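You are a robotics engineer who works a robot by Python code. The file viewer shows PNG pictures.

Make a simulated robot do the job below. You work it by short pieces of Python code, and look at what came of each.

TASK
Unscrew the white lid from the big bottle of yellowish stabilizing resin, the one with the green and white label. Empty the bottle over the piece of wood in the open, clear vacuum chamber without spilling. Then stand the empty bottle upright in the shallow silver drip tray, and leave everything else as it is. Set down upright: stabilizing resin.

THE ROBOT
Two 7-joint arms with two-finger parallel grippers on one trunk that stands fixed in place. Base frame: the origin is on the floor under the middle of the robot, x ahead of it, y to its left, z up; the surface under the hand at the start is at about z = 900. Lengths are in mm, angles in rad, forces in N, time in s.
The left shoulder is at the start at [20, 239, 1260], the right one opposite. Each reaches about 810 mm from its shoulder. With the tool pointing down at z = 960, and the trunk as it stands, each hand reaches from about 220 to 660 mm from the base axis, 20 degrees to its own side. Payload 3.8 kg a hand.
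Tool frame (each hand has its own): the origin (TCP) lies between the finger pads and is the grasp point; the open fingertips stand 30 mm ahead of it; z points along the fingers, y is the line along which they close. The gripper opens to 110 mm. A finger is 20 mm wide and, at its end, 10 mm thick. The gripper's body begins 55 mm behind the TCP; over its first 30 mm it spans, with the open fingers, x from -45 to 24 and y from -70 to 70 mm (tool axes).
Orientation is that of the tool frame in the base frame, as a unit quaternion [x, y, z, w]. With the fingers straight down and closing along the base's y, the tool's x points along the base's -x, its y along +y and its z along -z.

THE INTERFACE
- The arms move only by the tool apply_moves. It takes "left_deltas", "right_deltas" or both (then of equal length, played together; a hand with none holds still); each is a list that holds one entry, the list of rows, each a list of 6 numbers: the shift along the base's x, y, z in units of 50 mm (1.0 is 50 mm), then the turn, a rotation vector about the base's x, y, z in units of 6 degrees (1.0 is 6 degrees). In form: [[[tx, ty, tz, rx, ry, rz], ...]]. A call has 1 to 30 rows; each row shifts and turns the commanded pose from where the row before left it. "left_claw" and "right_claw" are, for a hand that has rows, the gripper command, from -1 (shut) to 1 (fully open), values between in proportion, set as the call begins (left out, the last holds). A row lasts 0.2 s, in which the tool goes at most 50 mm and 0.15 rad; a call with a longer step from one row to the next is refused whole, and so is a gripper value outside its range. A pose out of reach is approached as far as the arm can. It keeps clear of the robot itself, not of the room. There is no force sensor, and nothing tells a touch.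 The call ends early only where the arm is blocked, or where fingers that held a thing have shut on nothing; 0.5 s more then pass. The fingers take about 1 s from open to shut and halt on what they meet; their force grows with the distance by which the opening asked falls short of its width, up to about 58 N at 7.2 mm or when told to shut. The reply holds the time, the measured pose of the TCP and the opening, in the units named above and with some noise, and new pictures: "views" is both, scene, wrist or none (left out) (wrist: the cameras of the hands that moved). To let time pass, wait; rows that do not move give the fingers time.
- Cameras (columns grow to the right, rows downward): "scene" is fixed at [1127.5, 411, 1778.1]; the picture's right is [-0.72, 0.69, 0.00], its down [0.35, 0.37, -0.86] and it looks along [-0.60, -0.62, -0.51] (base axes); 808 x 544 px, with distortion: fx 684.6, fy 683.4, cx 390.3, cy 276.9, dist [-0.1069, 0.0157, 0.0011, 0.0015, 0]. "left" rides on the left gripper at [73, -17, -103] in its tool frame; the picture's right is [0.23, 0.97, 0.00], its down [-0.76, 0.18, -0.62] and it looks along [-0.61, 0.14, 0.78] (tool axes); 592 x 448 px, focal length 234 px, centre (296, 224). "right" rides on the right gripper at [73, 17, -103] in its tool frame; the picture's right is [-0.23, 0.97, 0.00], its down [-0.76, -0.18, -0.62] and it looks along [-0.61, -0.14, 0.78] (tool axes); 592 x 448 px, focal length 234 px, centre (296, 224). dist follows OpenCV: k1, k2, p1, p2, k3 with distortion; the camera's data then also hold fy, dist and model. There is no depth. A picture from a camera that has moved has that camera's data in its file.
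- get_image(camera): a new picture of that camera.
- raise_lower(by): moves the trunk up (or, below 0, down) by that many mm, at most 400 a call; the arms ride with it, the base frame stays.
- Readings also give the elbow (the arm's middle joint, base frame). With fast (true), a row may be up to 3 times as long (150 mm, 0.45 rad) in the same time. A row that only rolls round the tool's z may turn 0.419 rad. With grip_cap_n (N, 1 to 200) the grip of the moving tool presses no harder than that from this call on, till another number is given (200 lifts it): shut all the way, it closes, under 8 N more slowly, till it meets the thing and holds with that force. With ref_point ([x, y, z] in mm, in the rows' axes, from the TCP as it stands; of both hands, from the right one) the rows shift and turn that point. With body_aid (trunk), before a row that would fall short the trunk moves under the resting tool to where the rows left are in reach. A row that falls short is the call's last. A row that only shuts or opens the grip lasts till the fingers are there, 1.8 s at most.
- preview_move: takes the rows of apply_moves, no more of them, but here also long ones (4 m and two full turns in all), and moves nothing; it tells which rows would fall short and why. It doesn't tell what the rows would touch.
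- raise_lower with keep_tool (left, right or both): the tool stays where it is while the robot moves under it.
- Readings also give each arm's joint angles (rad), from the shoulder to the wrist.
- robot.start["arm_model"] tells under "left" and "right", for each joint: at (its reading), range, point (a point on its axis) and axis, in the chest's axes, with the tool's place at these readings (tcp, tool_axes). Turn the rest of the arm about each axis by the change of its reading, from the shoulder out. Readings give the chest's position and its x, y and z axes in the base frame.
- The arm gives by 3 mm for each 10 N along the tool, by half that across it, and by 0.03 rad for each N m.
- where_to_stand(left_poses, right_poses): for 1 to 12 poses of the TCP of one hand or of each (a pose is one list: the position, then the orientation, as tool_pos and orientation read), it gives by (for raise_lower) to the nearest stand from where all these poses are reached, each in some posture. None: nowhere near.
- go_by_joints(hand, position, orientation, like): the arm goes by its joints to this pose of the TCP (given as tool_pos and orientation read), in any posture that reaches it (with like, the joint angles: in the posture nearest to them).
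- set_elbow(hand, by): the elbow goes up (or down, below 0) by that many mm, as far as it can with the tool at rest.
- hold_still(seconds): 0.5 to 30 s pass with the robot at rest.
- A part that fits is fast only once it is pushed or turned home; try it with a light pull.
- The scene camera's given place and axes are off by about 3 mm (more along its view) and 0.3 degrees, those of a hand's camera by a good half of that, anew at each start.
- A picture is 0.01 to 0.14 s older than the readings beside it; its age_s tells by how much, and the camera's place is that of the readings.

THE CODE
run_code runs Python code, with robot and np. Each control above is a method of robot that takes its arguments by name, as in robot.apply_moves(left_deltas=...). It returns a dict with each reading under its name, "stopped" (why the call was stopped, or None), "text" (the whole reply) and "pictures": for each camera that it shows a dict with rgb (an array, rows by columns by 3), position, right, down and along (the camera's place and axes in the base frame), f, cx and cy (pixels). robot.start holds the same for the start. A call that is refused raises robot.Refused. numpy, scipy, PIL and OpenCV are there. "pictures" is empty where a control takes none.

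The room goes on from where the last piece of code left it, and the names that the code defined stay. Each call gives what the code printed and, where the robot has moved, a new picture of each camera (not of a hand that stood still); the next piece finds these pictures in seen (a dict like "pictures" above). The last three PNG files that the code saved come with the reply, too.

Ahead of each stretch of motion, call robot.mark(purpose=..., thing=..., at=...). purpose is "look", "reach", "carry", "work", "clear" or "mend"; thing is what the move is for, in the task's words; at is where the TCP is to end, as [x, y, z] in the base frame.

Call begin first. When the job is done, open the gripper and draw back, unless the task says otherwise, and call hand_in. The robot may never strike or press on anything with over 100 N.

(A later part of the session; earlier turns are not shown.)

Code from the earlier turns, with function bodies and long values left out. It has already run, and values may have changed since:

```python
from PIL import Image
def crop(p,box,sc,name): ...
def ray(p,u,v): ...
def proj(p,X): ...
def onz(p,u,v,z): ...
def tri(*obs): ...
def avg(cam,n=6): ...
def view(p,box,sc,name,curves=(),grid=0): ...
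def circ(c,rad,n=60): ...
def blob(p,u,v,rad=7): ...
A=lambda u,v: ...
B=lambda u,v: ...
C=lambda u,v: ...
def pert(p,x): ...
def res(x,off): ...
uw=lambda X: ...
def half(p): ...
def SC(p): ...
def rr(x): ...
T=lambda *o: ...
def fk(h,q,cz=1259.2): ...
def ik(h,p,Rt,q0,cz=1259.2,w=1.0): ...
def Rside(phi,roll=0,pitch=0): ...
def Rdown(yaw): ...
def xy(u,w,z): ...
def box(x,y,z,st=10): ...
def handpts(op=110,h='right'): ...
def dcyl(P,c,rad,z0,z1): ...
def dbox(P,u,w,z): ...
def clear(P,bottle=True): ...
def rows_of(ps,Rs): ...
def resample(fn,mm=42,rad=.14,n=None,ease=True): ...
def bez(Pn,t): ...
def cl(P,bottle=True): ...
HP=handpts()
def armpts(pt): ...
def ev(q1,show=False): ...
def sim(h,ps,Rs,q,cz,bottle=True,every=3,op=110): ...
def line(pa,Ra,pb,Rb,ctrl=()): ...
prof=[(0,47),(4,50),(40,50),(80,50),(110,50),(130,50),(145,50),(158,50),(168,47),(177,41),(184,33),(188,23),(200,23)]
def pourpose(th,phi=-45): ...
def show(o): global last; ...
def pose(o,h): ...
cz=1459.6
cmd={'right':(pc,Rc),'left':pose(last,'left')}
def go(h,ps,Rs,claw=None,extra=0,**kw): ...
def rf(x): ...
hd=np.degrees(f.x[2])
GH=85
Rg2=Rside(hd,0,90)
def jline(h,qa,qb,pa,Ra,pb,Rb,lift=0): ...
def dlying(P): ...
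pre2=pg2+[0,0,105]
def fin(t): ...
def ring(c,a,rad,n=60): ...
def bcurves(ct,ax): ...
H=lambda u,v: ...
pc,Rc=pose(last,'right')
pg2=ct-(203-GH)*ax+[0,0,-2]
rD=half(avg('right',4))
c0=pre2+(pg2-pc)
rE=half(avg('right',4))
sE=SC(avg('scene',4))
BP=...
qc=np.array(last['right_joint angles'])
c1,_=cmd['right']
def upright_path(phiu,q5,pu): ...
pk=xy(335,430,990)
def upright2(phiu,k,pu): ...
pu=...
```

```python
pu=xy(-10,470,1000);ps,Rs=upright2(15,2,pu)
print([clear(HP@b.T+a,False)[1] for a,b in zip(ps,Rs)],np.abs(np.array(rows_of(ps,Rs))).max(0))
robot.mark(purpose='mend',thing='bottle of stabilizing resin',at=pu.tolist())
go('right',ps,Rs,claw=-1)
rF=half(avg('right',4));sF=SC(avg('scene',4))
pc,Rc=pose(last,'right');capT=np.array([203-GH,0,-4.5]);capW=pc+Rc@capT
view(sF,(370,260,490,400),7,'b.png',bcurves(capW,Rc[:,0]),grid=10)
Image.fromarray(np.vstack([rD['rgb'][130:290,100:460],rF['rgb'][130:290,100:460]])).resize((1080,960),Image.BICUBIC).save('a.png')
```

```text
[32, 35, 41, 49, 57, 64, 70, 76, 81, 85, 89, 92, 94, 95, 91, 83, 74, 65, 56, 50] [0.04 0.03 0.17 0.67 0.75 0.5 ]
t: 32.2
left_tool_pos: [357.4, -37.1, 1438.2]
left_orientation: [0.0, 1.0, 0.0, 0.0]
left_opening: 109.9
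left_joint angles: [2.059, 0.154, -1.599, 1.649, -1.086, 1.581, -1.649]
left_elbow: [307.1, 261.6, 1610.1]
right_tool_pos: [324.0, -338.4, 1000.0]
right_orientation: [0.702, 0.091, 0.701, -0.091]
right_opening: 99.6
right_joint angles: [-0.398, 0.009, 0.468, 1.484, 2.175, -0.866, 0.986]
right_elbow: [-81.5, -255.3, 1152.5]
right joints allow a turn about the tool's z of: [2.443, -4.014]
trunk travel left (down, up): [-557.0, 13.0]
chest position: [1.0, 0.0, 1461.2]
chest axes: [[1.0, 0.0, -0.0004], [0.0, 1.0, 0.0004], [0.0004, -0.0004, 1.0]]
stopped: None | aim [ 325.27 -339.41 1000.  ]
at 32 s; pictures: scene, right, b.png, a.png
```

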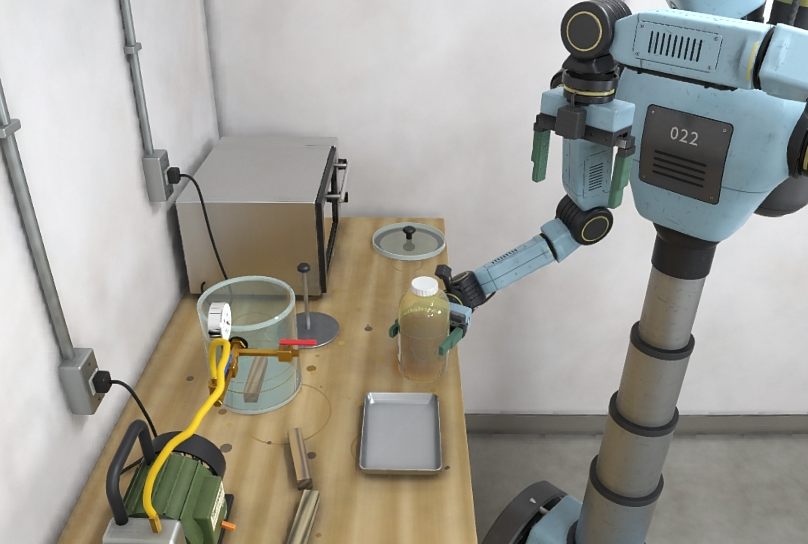

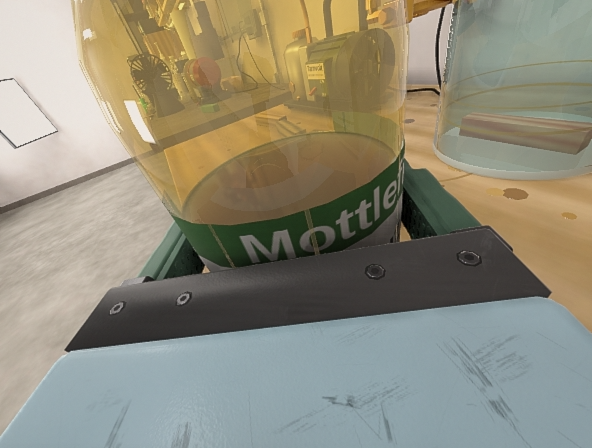

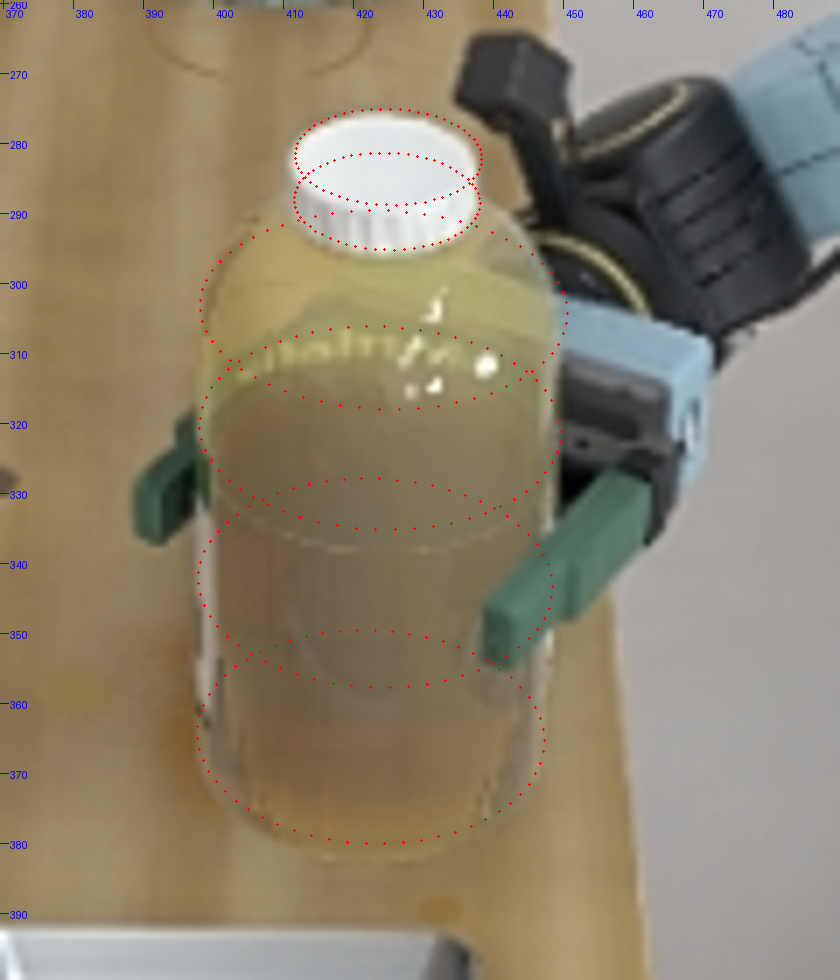

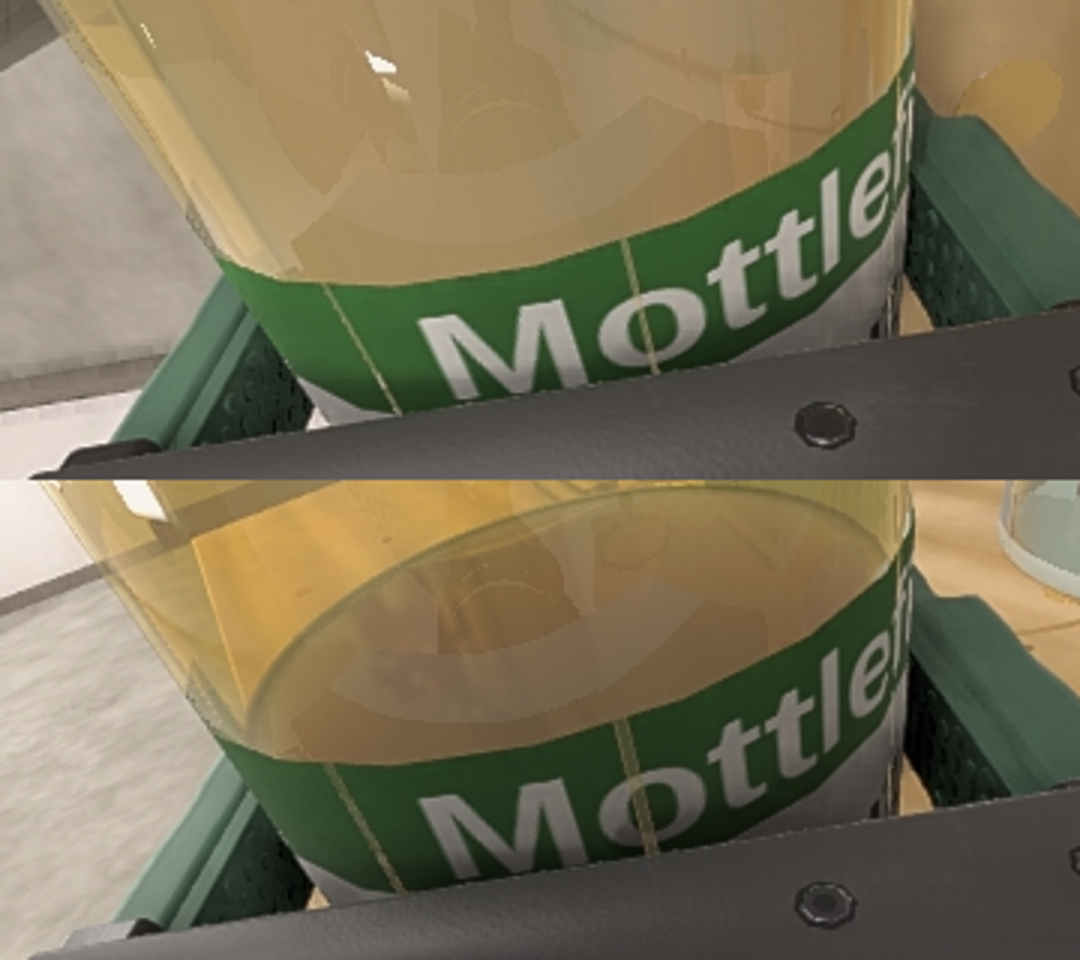

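```python
c1,R1=cmd['right'];qc=np.array(last['right_joint angles'])
for ph_,phi in(([385,-178,1110],15),([385,-178,1110],0),([385,-178,1110],-20),([400,-160,1110],5),([385,-178,1060],0),([385,-178,1140],0)):
    ph_=np.array(ph_,float);ps,Rs=resample(line(c1,R1,ph_,Rside(phi),[c1+[0,0,90]]),mm=20)
    pp=ps+[pourpose(t)[0] for t in(0,40,80,120,165)];RR=Rs+[pourpose(t)[1] for t in(0,40,80,120,165)]
    print(ph_,phi,len(ps)-1,robot.preview_move(right_deltas=[rows_of(pp,RR)])['text'][:150])
```

```text
[ 385. -178. 1110.] 15 14 every row is in reach
[ 385. -178. 1110.] 0 14 every row is in reach
[ 385. -178. 1110.] -20 14 right hand would fall short: row 8, 9, 10, 11, 12, 13, 14, 15 (row 8: the arm would meet the robot's body; short by 9.0 mm and 0.017 rad; another post
[ 400. -160. 1110.] 5 15 every row is in reach
[ 385. -178. 1060.] 0 13 every row is in reach
[ 385. -178. 1140.] 0 14 every row is in reach
at 32 s; pictures: scene
```

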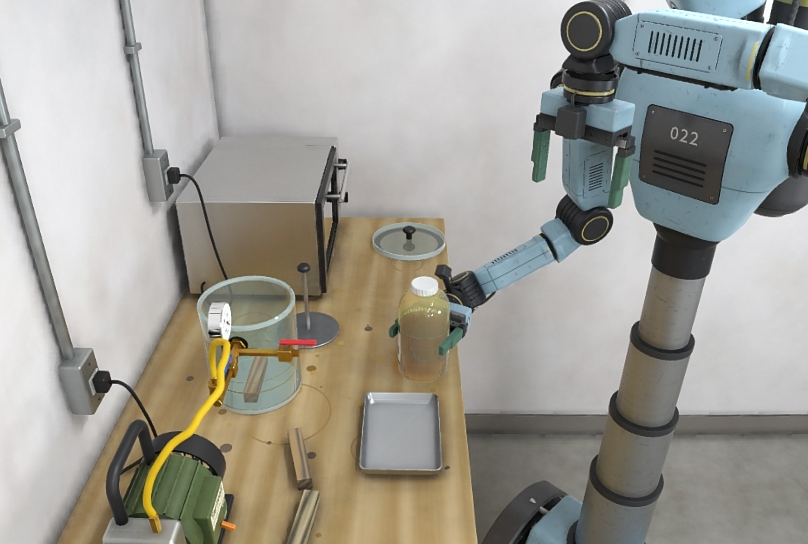

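```python
for ph_,phi,up in(([385,-178,1060],-20,45),([385,-178,1040],-20,40),([385,-178,1060],-10,45),([385,-178,1060],0,45),([385,-178,1080],0,45),([385,-178,1080],-15,45)):
    ph_=np.array(ph_,float);ps,Rs=resample(line(c1,R1,ph_,Rside(phi),[c1+[0,0,up]]),mm=20)
    pp=ps+[ph_]+[pourpose(t)[0] for t in(0,40,80,120,165)];RR=Rs+[Rside(-35)]+[pourpose(t)[1] for t in(0,40,80,120,165)]
    print(ph_,phi,len(ps)-1,min(dbox(BP@b.T+a,(70,268),(438,578),(900,920)).min() for a,b in zip(ps,Rs)).round(),robot.preview_move(right_deltas=[rows_of(pp,RR)])['text'][:150])
```

```text
[ 385. -178. 1060.] -20 12 28.0 right hand would fall short: row 7, 8, 9, 10, 11, 12, 13, 14 (row 7: the arm would meet the robot's body; short by 18.0 mm and 0.052 rad; another post
[ 385. -178. 1040.] -20 12 24.0 right hand would fall short: row 7, 8, 9, 10, 11, 12, 13, 14 (row 7: the arm would meet the robot's body; short by 8.0 mm and 0.017 rad; another postu
[ 385. -178. 1060.] -10 12 29.0 right hand would fall short: row 9, 10, 11, 12, 13, 14 (row 9: the arm would meet the robot's body; short by 17.0 mm and 0.035 rad; another posture of
[ 385. -178. 1060.] 0 12 29.0 right hand would fall short: row 13, 14 (row 13: the arm would meet the robot's body; short by 0.0 mm and 0.611 rad; another posture of the arm reache
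[ 385. -178. 1080.] 0 12 31.0 right hand would fall short: row 12, 13, 14 (row 12: the arm would meet the robot's body; short by 6.0 mm and 0.0 rad; another posture of the arm reac
[ 385. -178. 1080.] -15 12 31.0 right hand would fall short: row 8, 9, 10, 11, 12, 13, 14 (row 8: the arm would meet the robot's body; short by 19.0 mm and 0.035 rad; another posture
at 32 s; pictures: scene
```

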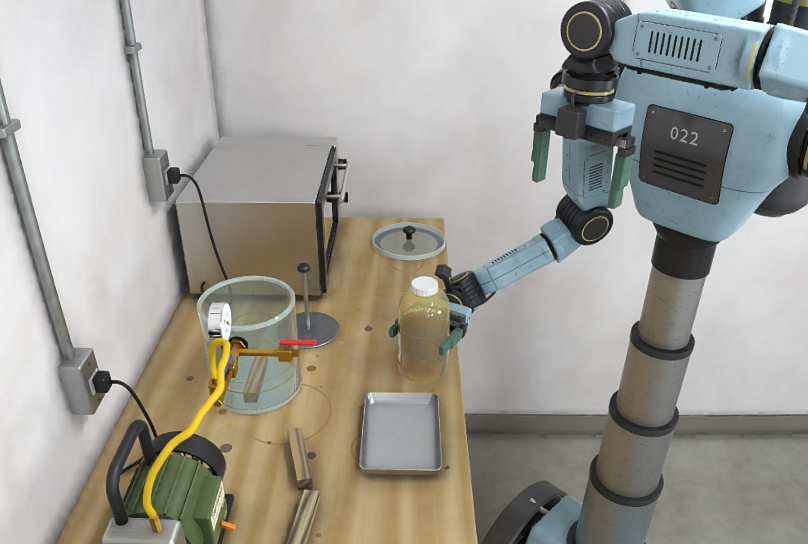

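```python
for z in(1110,1125,1140,1155):
  for phi,up in((15,100),(-15,140),(-15,170)):
    ph_=np.array([385,-178,z],float)
    f=lambda t:(bez([c1,c1+[0,0,up],ph_],t),Rside(15+(phi-15)*t**2.5))
    ps,Rs=resample(f,mm=20,rad=.1)
    pp=ps+[ph_]+[pourpose(t)[0] for t in(0,40,80,120,165)];RR=Rs+[Rside(-40)]+[pourpose(t)[1] for t in(0,40,80,120,165)]
    print(z,phi,up,len(ps)-1,robot.preview_move(right_deltas=[rows_of(pp,RR)])['text'][:110])
```

```text
1110 15 100 14 right hand would fall short: row 15, 16 (row 15: the arm would meet the robot's body; short by 0.0 mm and 0.75
1110 -15 140 15 right hand would fall short: row 12, 13, 14, 15, 16, 17 (row 12: the arm would meet the robot's body; short by
1110 -15 170 15 right hand would fall short: row 12, 13, 14, 15, 16, 17 (row 12: the arm would meet the robot's body; short by
1125 15 100 14 right hand would fall short: row 15, 16 (row 15: the arm would meet the robot's body; short by 1.0 mm and 0.71
1125 -15 140 15 right hand would fall short: row 12, 13, 14, 15, 16, 17 (row 12: the arm would meet the robot's body; short by
1125 -15 170 16 right hand would fall short: row 13, 14, 15, 16, 17, 18 (row 13: the arm would meet the robot's body; short by
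1140 15 100 14 every row is in reach
1140 -15 140 15 right hand would fall short: row 12, 13, 14, 15, 16, 17 (row 12: the arm would meet the robot's body; short by
1140 -15 170 16 every row is in reach
1155 15 100 15 every row is in reach
1155 -15 140 15 every row is in reach
1155 -15 170 16 every row is in reach
at 32 s; pictures: scene
```

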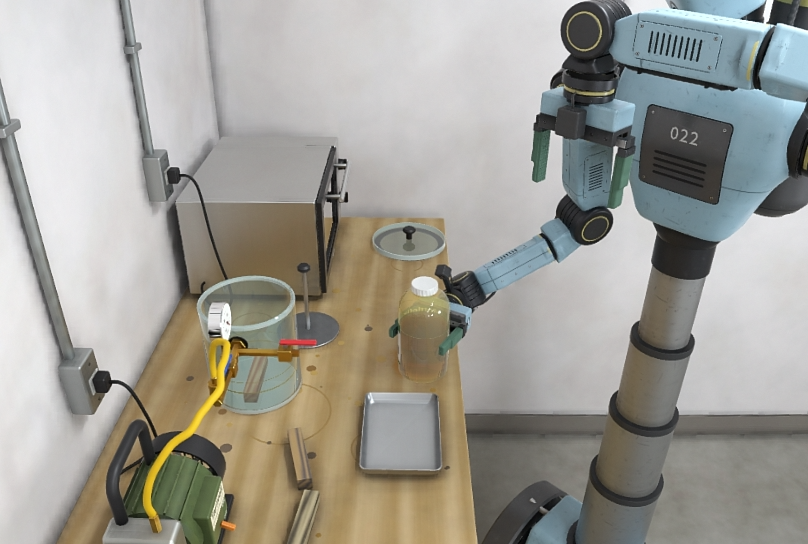

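```python
ph=np.array([388,-178,1155.]);Rh=Rside(-15)
f=lambda t:(bez([c1,c1+[0,0,160],ph],t),Rside(15-30*t**2.5))
ps,Rs=resample(f,mm=20,rad=.1)
pv=robot.preview_move(right_deltas=[rows_of(ps,Rs)])['text'];print(pv)
if 'every row' in pv:
    robot.mark(purpose='carry',thing='bottle of stabilizing resin',at=ph.tolist())
    go('right',ps,Rs,claw=-1)
    sH=SC(avg('scene'));lH=half(avg('left',3));rH=half(avg('right',3))
    pc,Rc=pose(last,'right');capW=pc+Rc@capT;print(capW,Rc[:,0]*100)
    u,v=proj(sH,capW)[0].astype(int);view(sH,(u-60,v-25,u+60,v+135),7,'b.png',bcurves(capW,Rc[:,0]),grid=10)
    Image.fromarray(np.vstack([rD['rgb'][130:290,100:460],rH['rgb'][130:290,100:460]])).resize((1080,960),Image.BICUBIC).save('a.png')
```

```text
every row is in reach
t: 35.9
left_tool_pos: [357.5, -37.0, 1438.1]
left_orientation: [0.0, 1.0, 0.0, 0.0]
left_opening: 109.9
left_joint angles: [2.059, 0.154, -1.597, 1.649, -1.086, 1.583, -1.649]
left_elbow: [307.1, 261.6, 1610.1]
right_tool_pos: [386.3, -176.8, 1155.1]
right_orientation: [0.701, -0.092, 0.701, 0.092]
right_opening: 99.6
right_joint angles: [-0.438, -0.126, -0.283, 2.053, 1.508, 0.456, 1.386]
right_elbow: [-88.8, -190.0, 1160.2]
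right joints allow a turn about the tool's z of: [1.571, -1.396]
trunk travel left (down, up): [-557.0, 13.0]
chest position: [1.2, 0.1, 1460.9]
chest axes: [[1.0, 0.0, -0.0005], [0.0, 1.0, 0.0004], [0.0005, -0.0004, 1.0]]
stopped: None | aim [ 388. -178. 1155.]
[ 381.95 -175.64 1273.1 ] [  0.   0. 100.]
at 36 s; pictures: scene, right, b.png, a.png
```

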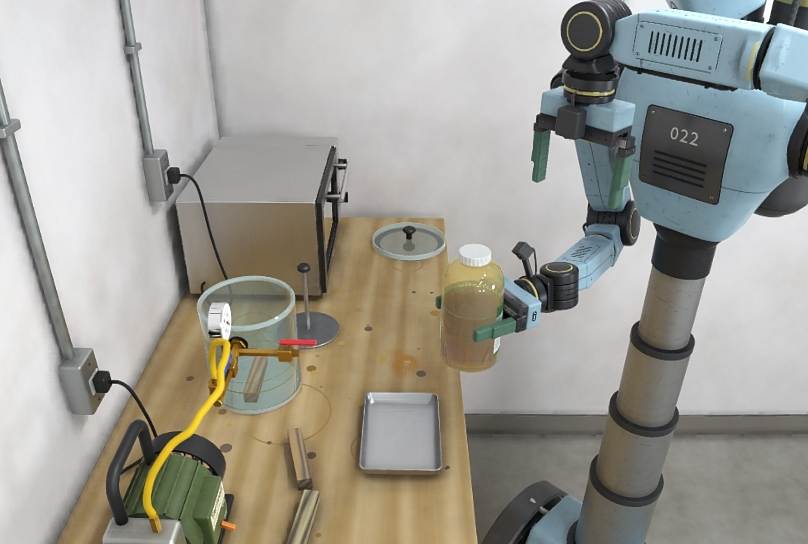

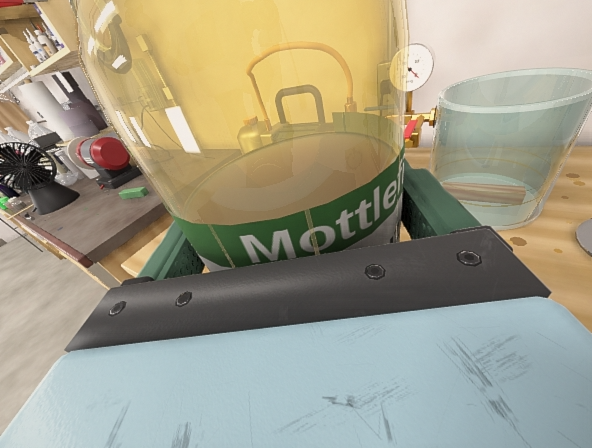

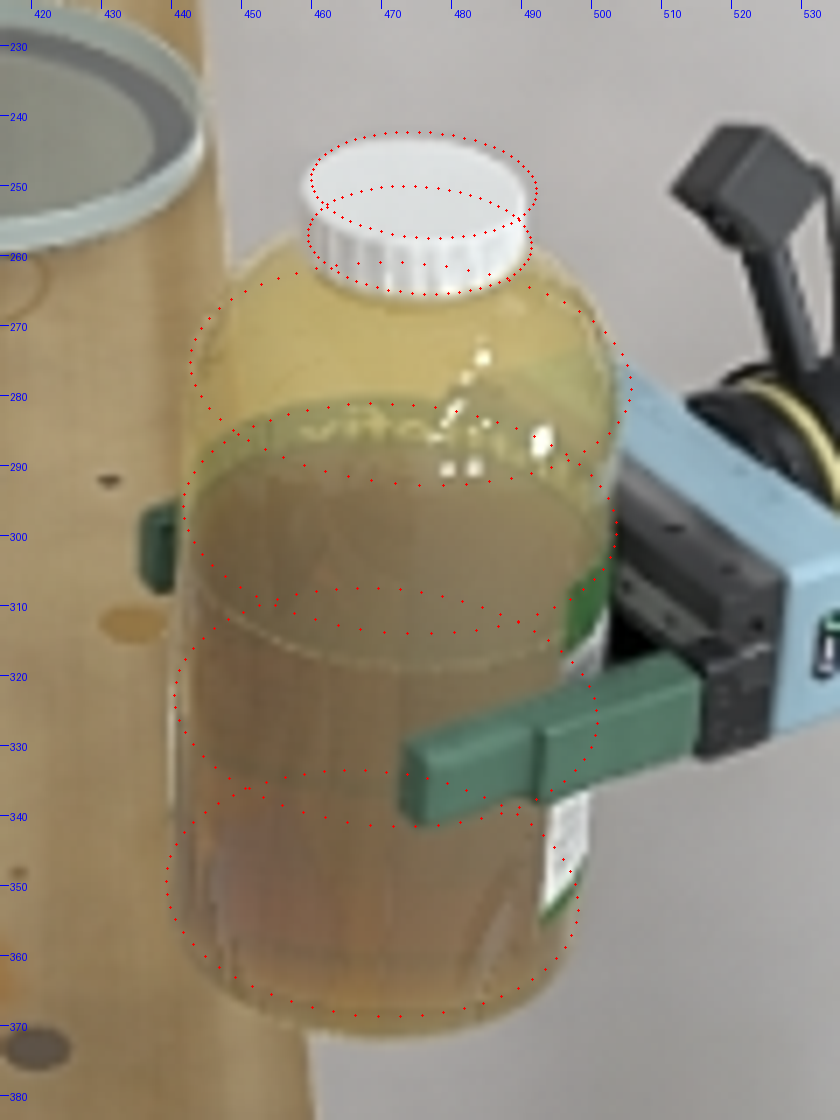

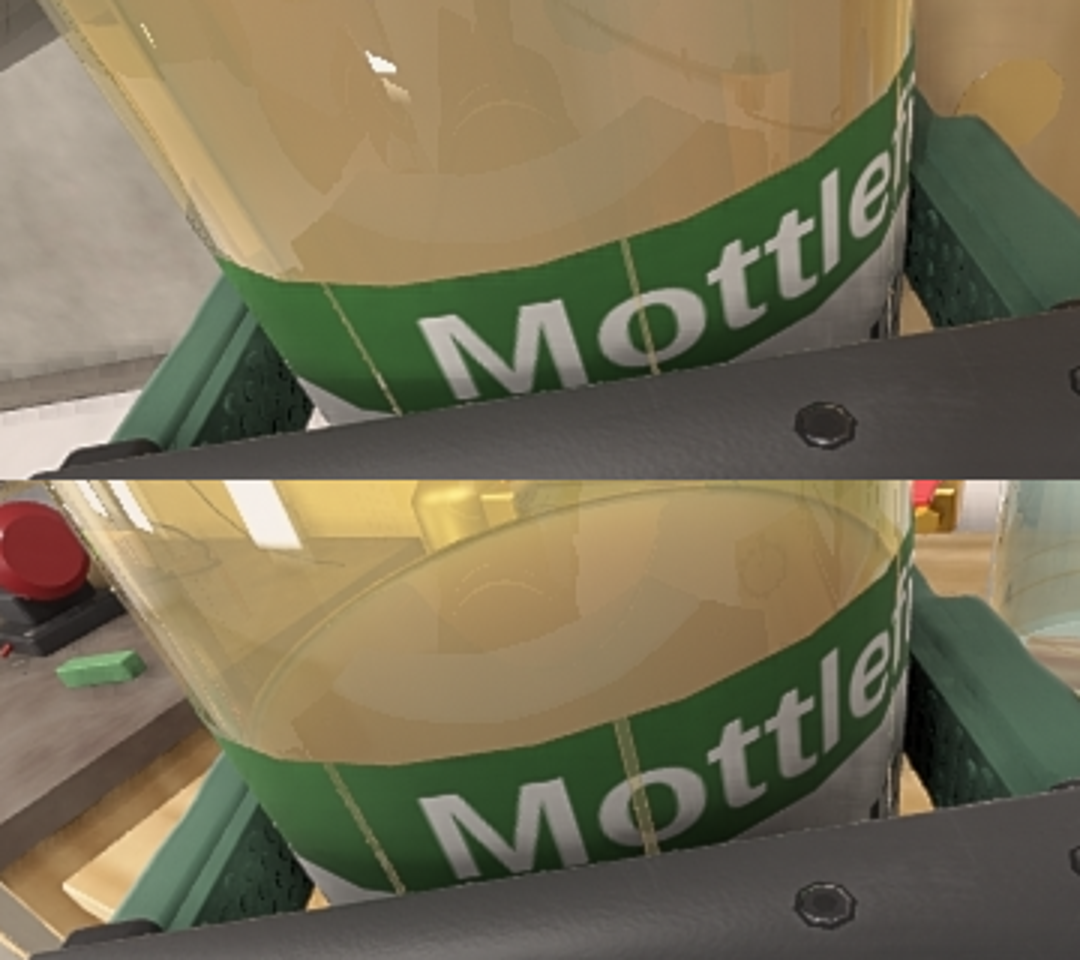

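```python
pl,Rl=pose(last,'left');capW=np.array([383.2,-176.6,1272.]);YAW=-66
ps,Rs=resample(line(pl,Rl,capW+[0,0,50],Rdown(YAW),[capW+[0,10,130]]),mm=36,rad=.145)
pv=robot.preview_move(left_deltas=[rows_of(ps+[capW+[0,0,17]],Rs+[Rs[-1]])+[[0,0,0,0,0,13.5]]*4])['text'];print(pv)
if 'every row' in pv:
    robot.mark(purpose='reach',thing='white lid',at=(capW+[0,0,17]).tolist())
    go('left',ps,Rs,claw=.36)
    sI=SC(avg('scene'));lI=half(avg('left',4))
    pl,Rl=pose(last,'left');op=last['left_opening']/2
    tips=np.array([[10,op,30],[-10,op,30],[10,-op,30],[-10,-op,30]])@Rl.T+pl
    cv=[circ(capW,25),circ(capW-[0,0,14],25),tips]
    view(sI,(420,180,540,300),8,'b.png',cv,grid=10);view(lI,(190,100,420,280),5,'a.png',cv,grid=10)
```

```text
every row is in reach
t: 38.3
left_tool_pos: [382.6, -175.3, 1319.6]
left_orientation: [0.545, 0.838, 0.0, -0.001]
left_opening: 75.1
left_joint angles: [1.759, -0.3, -1.637, 1.147, -1.353, 1.536, -2.861]
left_elbow: [312.8, 115.7, 1513.1]
right_tool_pos: [386.2, -176.5, 1155.2]
right_orientation: [0.701, -0.092, 0.702, 0.091]
right_opening: 99.6
right_joint angles: [-0.438, -0.126, -0.283, 2.053, 1.508, 0.454, 1.386]
right_elbow: [-88.8, -190.0, 1160.2]
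left joints allow a turn about the tool's z of: [0.175, -4.538]
trunk travel left (down, up): [-557.0, 13.0]
chest position: [1.1, 0.4, 1461.0]
chest axes: [[1.0, 0.0, -0.0004], [0.0, 1.0, 0.0001], [0.0004, -0.0001, 1.0]]
stopped: None | aim [ 383.2 -176.6 1322. ]
at 38 s; pictures: scene, right, left, b.png, a.png
```

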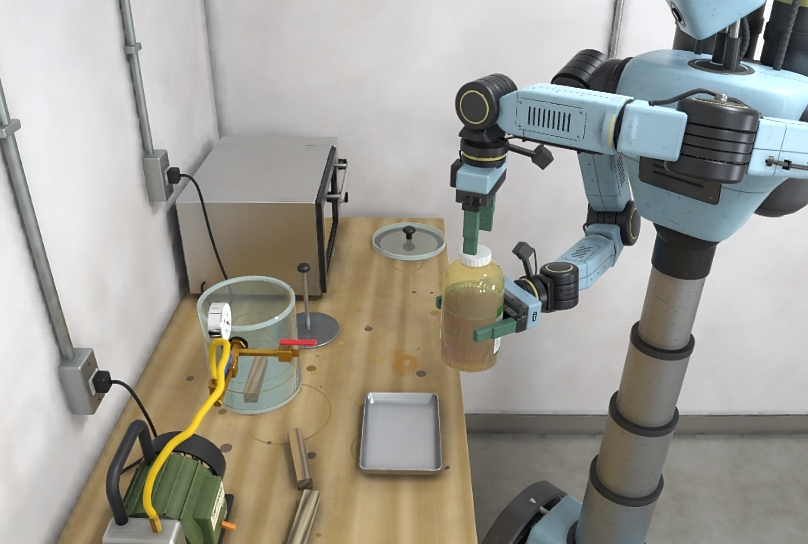

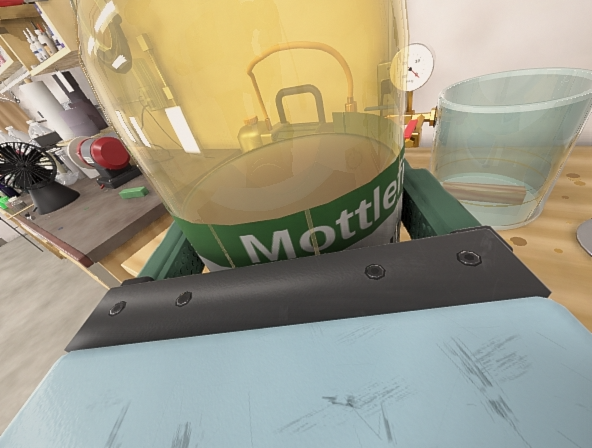

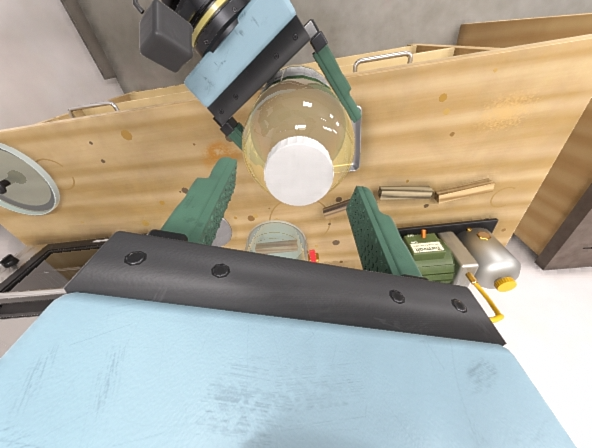

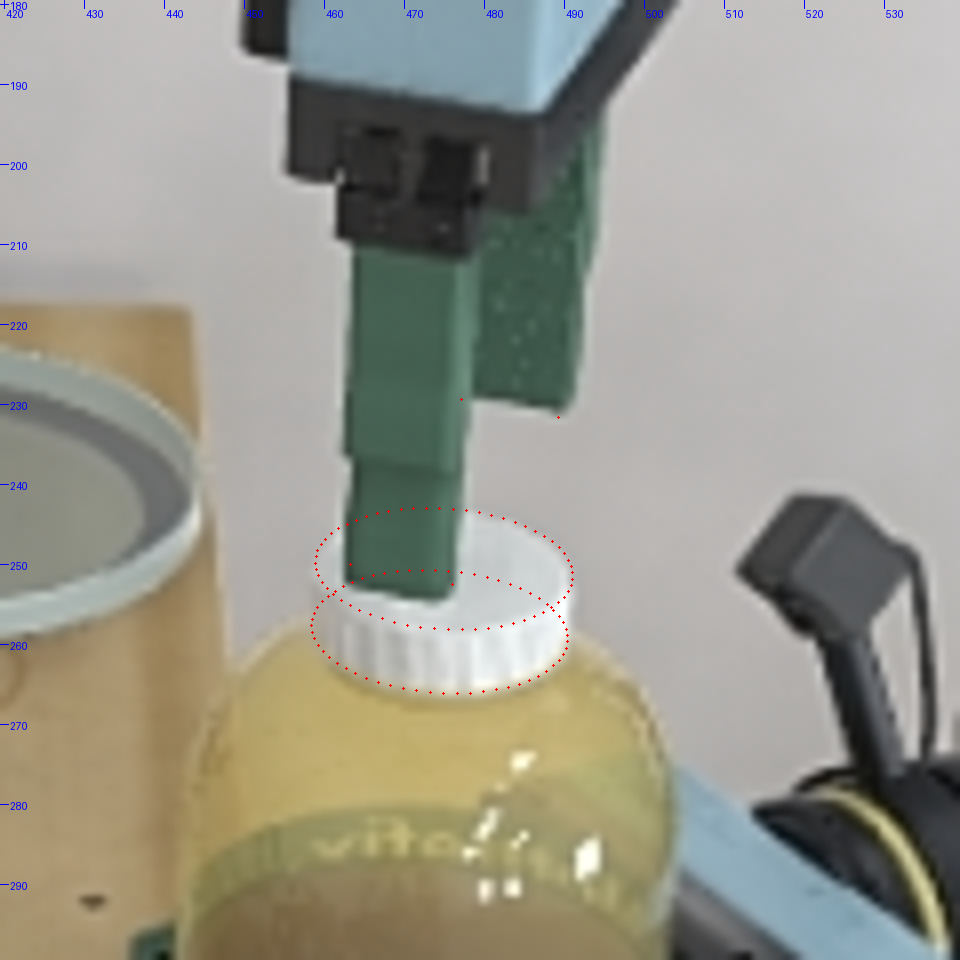

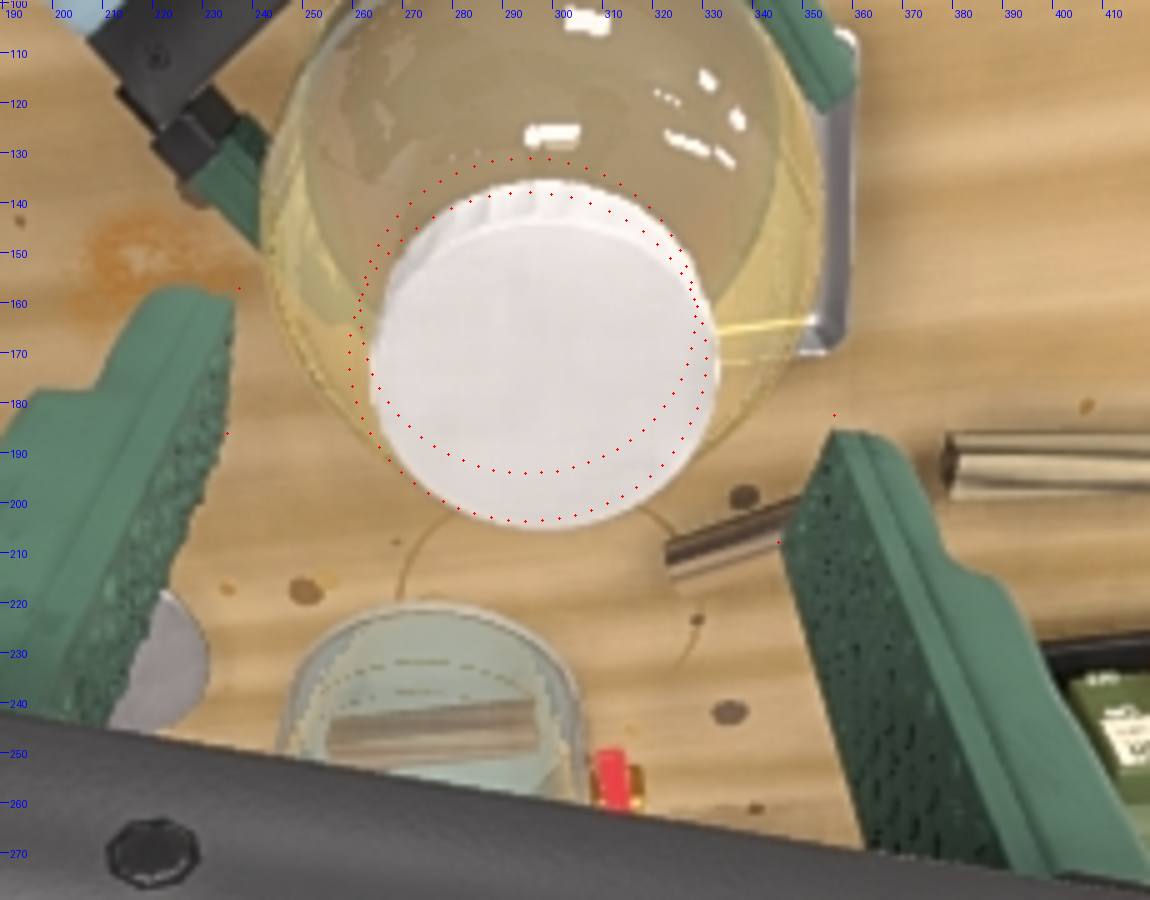

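```python
a=proj(lI,capW)[0];b=proj(sI,capW)[0]
print(tri((lI,*(a+[3.3,3.9])),(sI,*(b+[-.3,0]))))
print(tri((lI,*(a+[3.8,1.6])),(sI,*(b+[-1.3,.8]))))
pr,Rr=pose(last,'right');op=last['right_opening']/2
tr_=np.array([[10,-op,30],[10,-op-10,30],[10,-op,-55],[24,-60,-55],[24,60,-55]])@Rr.T+pr
view(lI,(170,20,390,220),5,'a.png',[tr_],grid=10)
```

```text
(array([ 385.89, -176.04, 1273.75]), array([0.88, 0.88]))
(array([ 386.3 , -176.36, 1271.65]), array([0.22, 0.22]))
at 38 s; pictures: a.png
```

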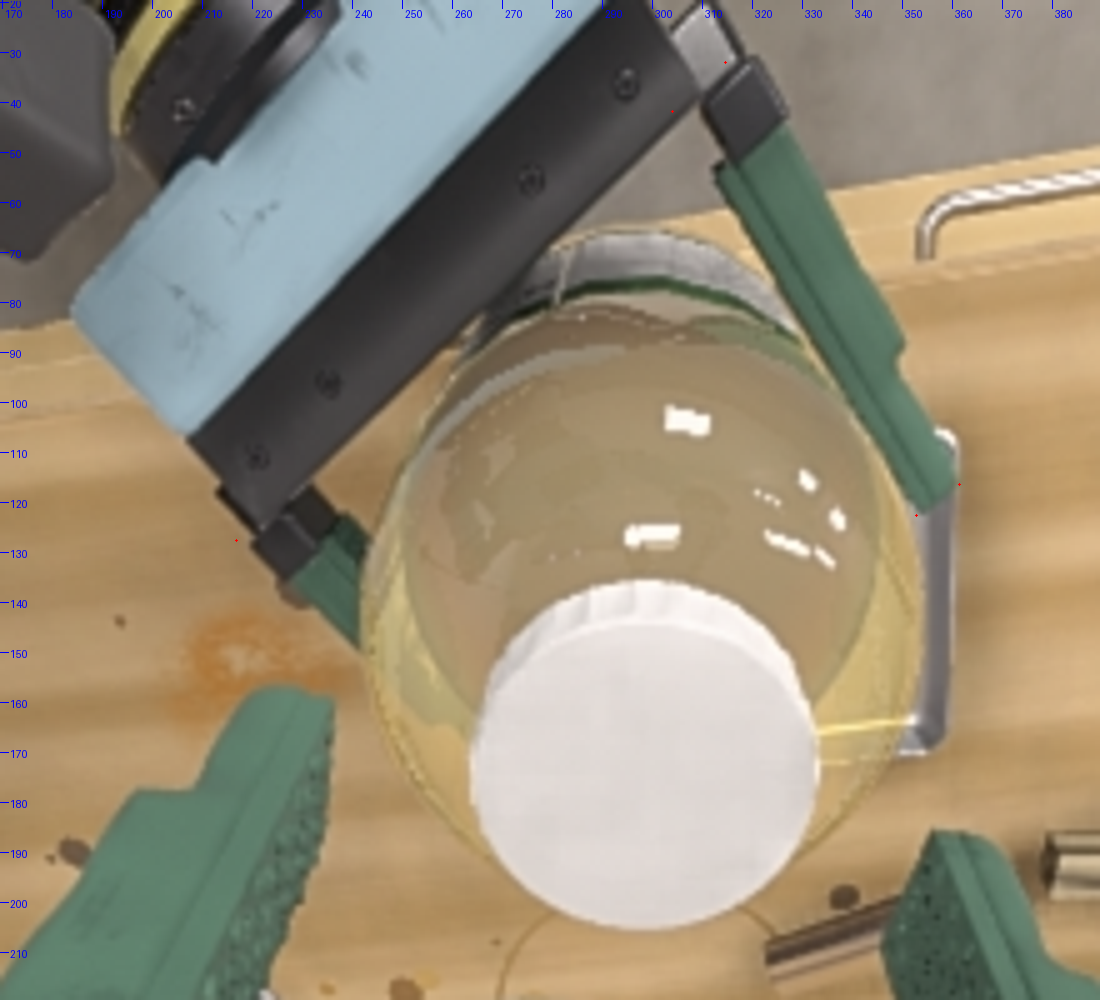

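```python
capW=np.array([386,-176.3,1272.]);pcap=capW+[0,0,16.5];Rl0=Rdown(YAW)
robot.mark(purpose='reach',thing='white lid',at=pcap.tolist())
go('left',*resample(line(pl,Rl0,pcap,Rl0),mm=15))
show(robot.apply_moves(left_deltas=[[[0]*6]*3],left_claw=-1))
if 45<last['left_opening']<53:
    robot.mark(purpose='work',thing='white lid',at=pcap.tolist())
    an=[0,3,8,15,23,31,39,45]
    go('left',[pcap+[0,0,a/360*3.5] for a in an],[Rdown(YAW+a) for a in an],claw=-1)
rH=half(avg('right',3));sI=SC(avg('scene',4))
Image.fromarray(np.vstack([rD['rgb'][130:290,100:460],rH['rgb'][130:290,100:460]])).resize((1080,960),Image.BICUBIC).save('a.png')
view(sI,(420,200,540,320),8,'b.png',grid=10)
```

```text
t: 40.1
left_tool_pos: [383.8, -176.5, 1290.5]
left_orientation: [0.546, 0.838, -0.001, -0.002]
left_opening: 75.1
left_joint angles: [1.71, -0.304, -1.676, 1.15, -1.386, 1.494, -2.855]
left_elbow: [316.0, 112.8, 1498.6]
right_tool_pos: [386.2, -176.6, 1155.2]
right_orientation: [0.701, -0.092, 0.701, 0.092]
right_opening: 99.6
right_joint angles: [-0.438, -0.126, -0.283, 2.053, 1.508, 0.454, 1.386]
right_elbow: [-88.8, -190.0, 1160.2]
left joints allow a turn about the tool's z of: [0.0, -4.887]
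trunk travel left (down, up): [-557.0, 13.0]
chest position: [1.1, 0.3, 1461.0]
chest axes: [[1.0, 0.0, -0.0004], [0.0, 1.0, 0.0002], [0.0004, -0.0002, 1.0]]
stopped: None | aim [ 386.  -176.3 1288.5]
t: 41.4
left_tool_pos: [384.9, -175.5, 1291.0]
left_orientation: [0.545, 0.838, 0.002, 0.0]
left_opening: 48.0
left_joint angles: [1.712, -0.304, -1.677, 1.148, -1.388, 1.496, -2.855]
left_elbow: [314.3, 114.5, 1498.6]
right_tool_pos: [386.1, -176.7, 1155.2]
right_orientation: [0.7, -0.093, 0.702, 0.09]
right_opening: 99.6
right_joint angles: [-0.438, -0.124, -0.283, 2.053, 1.506, 0.456, 1.393]
right_elbow: [-86.9, -192.2, 1160.5]
left joints allow a turn about the tool's z of: [0.0, -4.887]
trunk travel left (down, up): [-557.0, 13.0]
chest position: [1.1, 0.3, 1460.9]
chest axes: [[1.0, 0.0, -0.0004], [0.0, 1.0, 0.0002], [0.0004, -0.0002, 1.0]]
t: 43.5
left_tool_pos: [384.3, -174.4, 1291.8]
left_orientation: [0.183, 0.983, 0.002, 0.001]
left_opening: 48.0
left_joint angles: [1.751, -0.305, -1.724, 1.159, -1.333, 1.454, -2.07]
left_elbow: [312.5, 113.6, 1509.3]
right_tool_pos: [386.0, -176.4, 1155.4]
right_orientation: [0.7, -0.092, 0.702, 0.092]
right_opening: 99.6
right_joint angles: [-0.436, -0.122, -0.284, 2.047, 1.496, 0.459, 1.398]
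right_elbow: [-87.8, -191.9, 1158.8]
left joints allow a turn about the tool's z of: [0.873, -4.014]
trunk travel left (down, up): [-557.0, 13.0]
chest position: [0.6, 0.1, 1460.4]
chest axes: [[1.0, 0.0, -0.0004], [0.0, 1.0, 0.0002], [0.0004, -0.0002, 1.0]]
stopped: None | aim [ 386.   -176.3  1288.94]
at 43 s; pictures: scene, right, left, a.png, b.png
```

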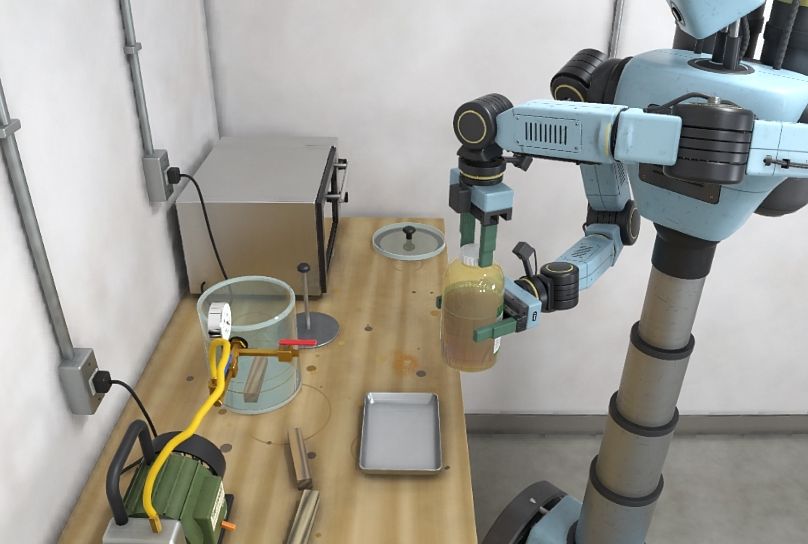

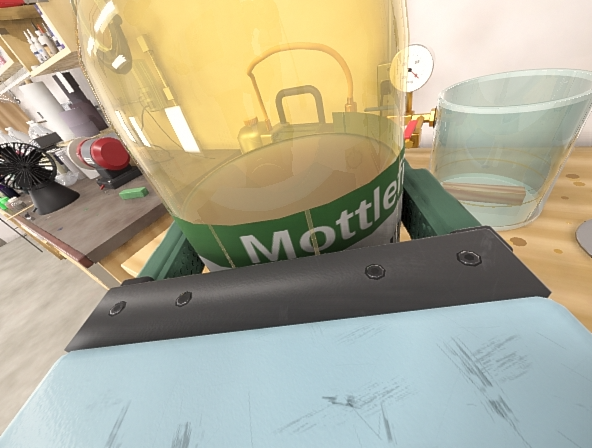

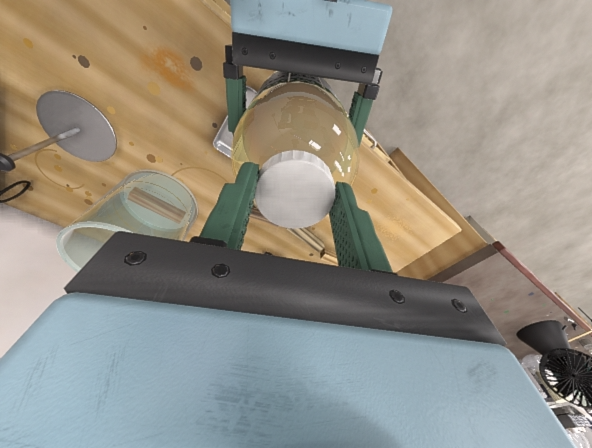

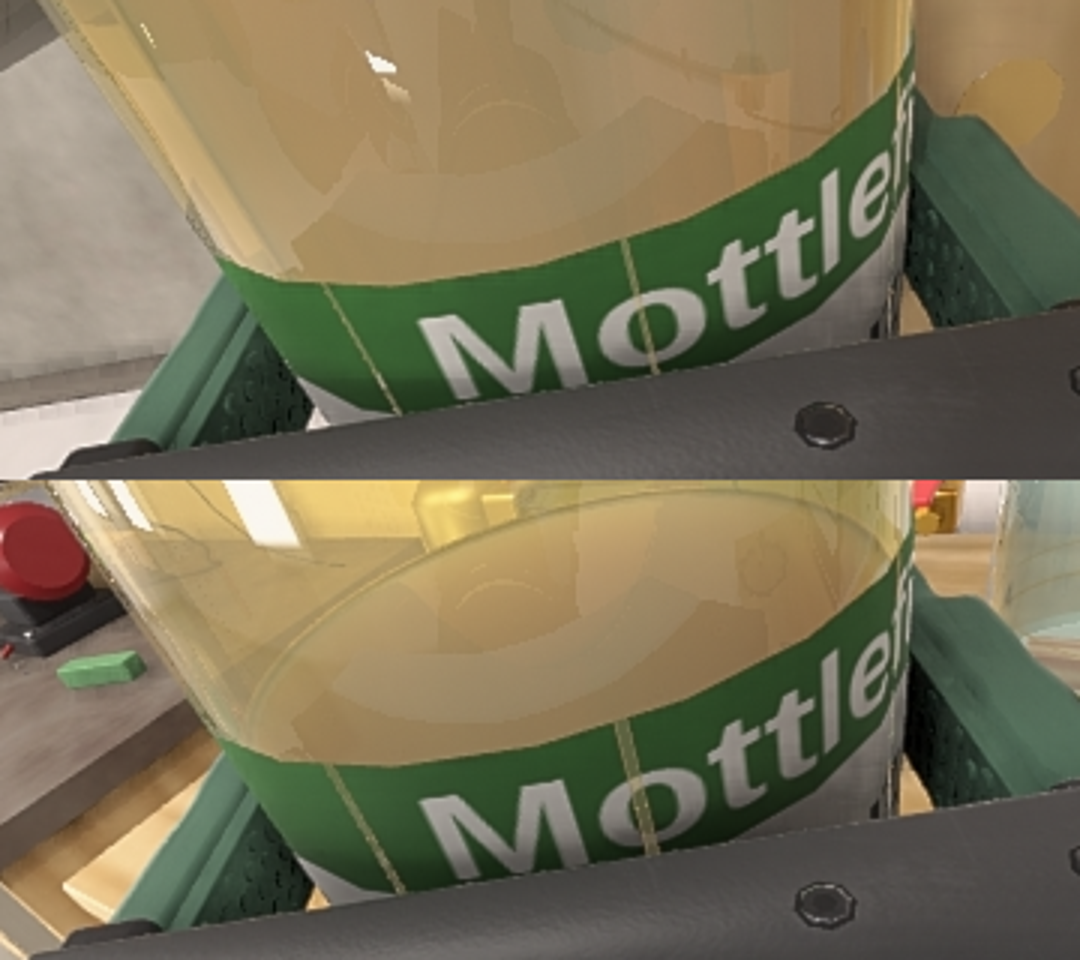

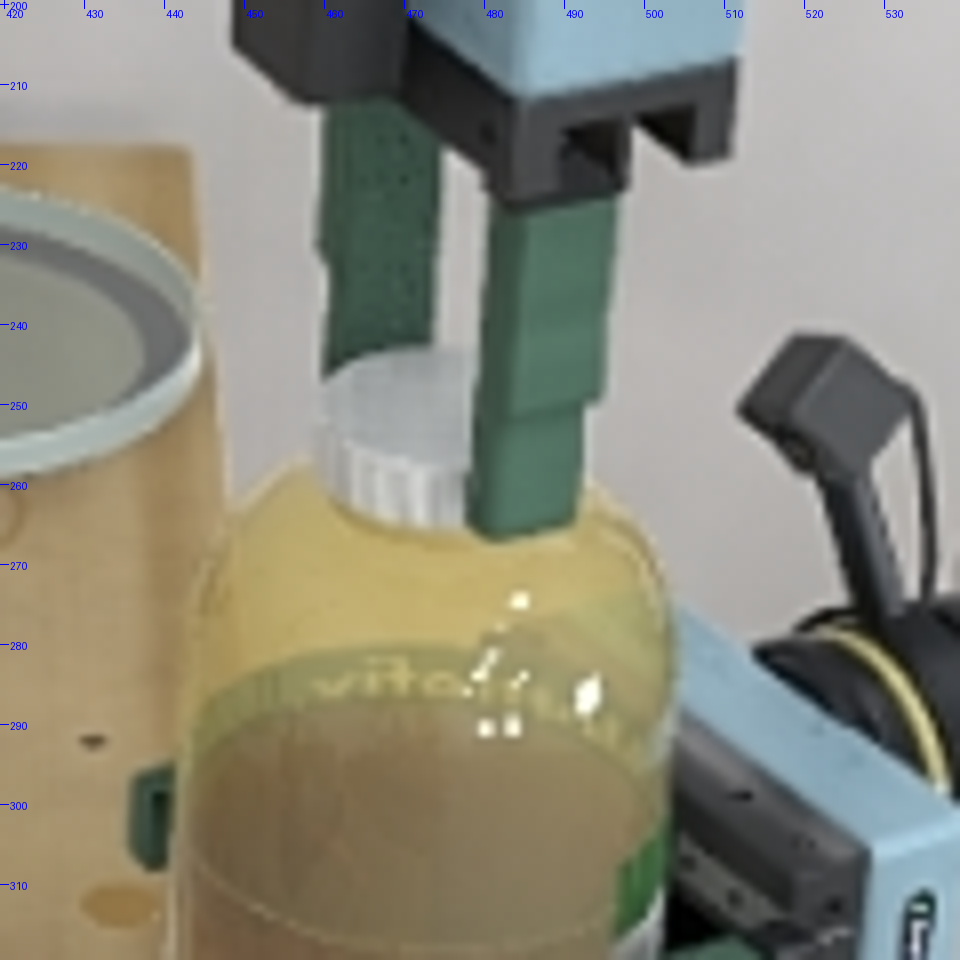

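```python
lJ=half(avg('left',4))
an=[45,53]+list(np.arange(68,309,15))+[320,328]
try:
    go('left',[pcap+[0,0,a/360*3.5] for a in an],[Rdown(YAW+a) for a in an],claw=-1)
except robot.Refused as ex: print(ex)
lK=half(avg('left',4));sJ=SC(avg('scene',4))
Image.fromarray(np.hstack([lJ['rgb'][130:250,235:355],lK['rgb'][130:250,235:355]])).resize((1200,600),Image.BICUBIC).save('a.png')
view(sJ,(420,200,540,320),8,'b.png',grid=10)
```

```text
t: 47.9
left_tool_pos: [384.5, -176.4, 1293.8]
left_orientation: [0.753, 0.658, 0.003, 0.001]
left_opening: 48.0
left_joint angles: [2.004, -0.38, -2.037, 1.161, -0.918, 1.218, 2.756]
left_elbow: [289.1, 95.6, 1572.2]
right_tool_pos: [386.4, -176.4, 1155.8]
right_orientation: [0.699, -0.093, 0.704, 0.089]
right_opening: 99.6
right_joint angles: [-0.436, -0.12, -0.286, 2.049, 1.487, 0.463, 1.415]
right_elbow: [-87.7, -192.8, 1158.3]
left joints allow a turn about the tool's z of: [5.76, -0.175]
trunk travel left (down, up): [-557.0, 13.0]
chest position: [0.5, 0.0, 1460.4]
chest axes: [[1.0, 0.0, -0.0004], [0.0, 1.0, 0.0003], [0.0004, -0.0003, 1.0]]
stopped: None | aim [ 386.   -176.3  1291.69]
at 48 s; pictures: scene, right, left, a.png, b.png
```

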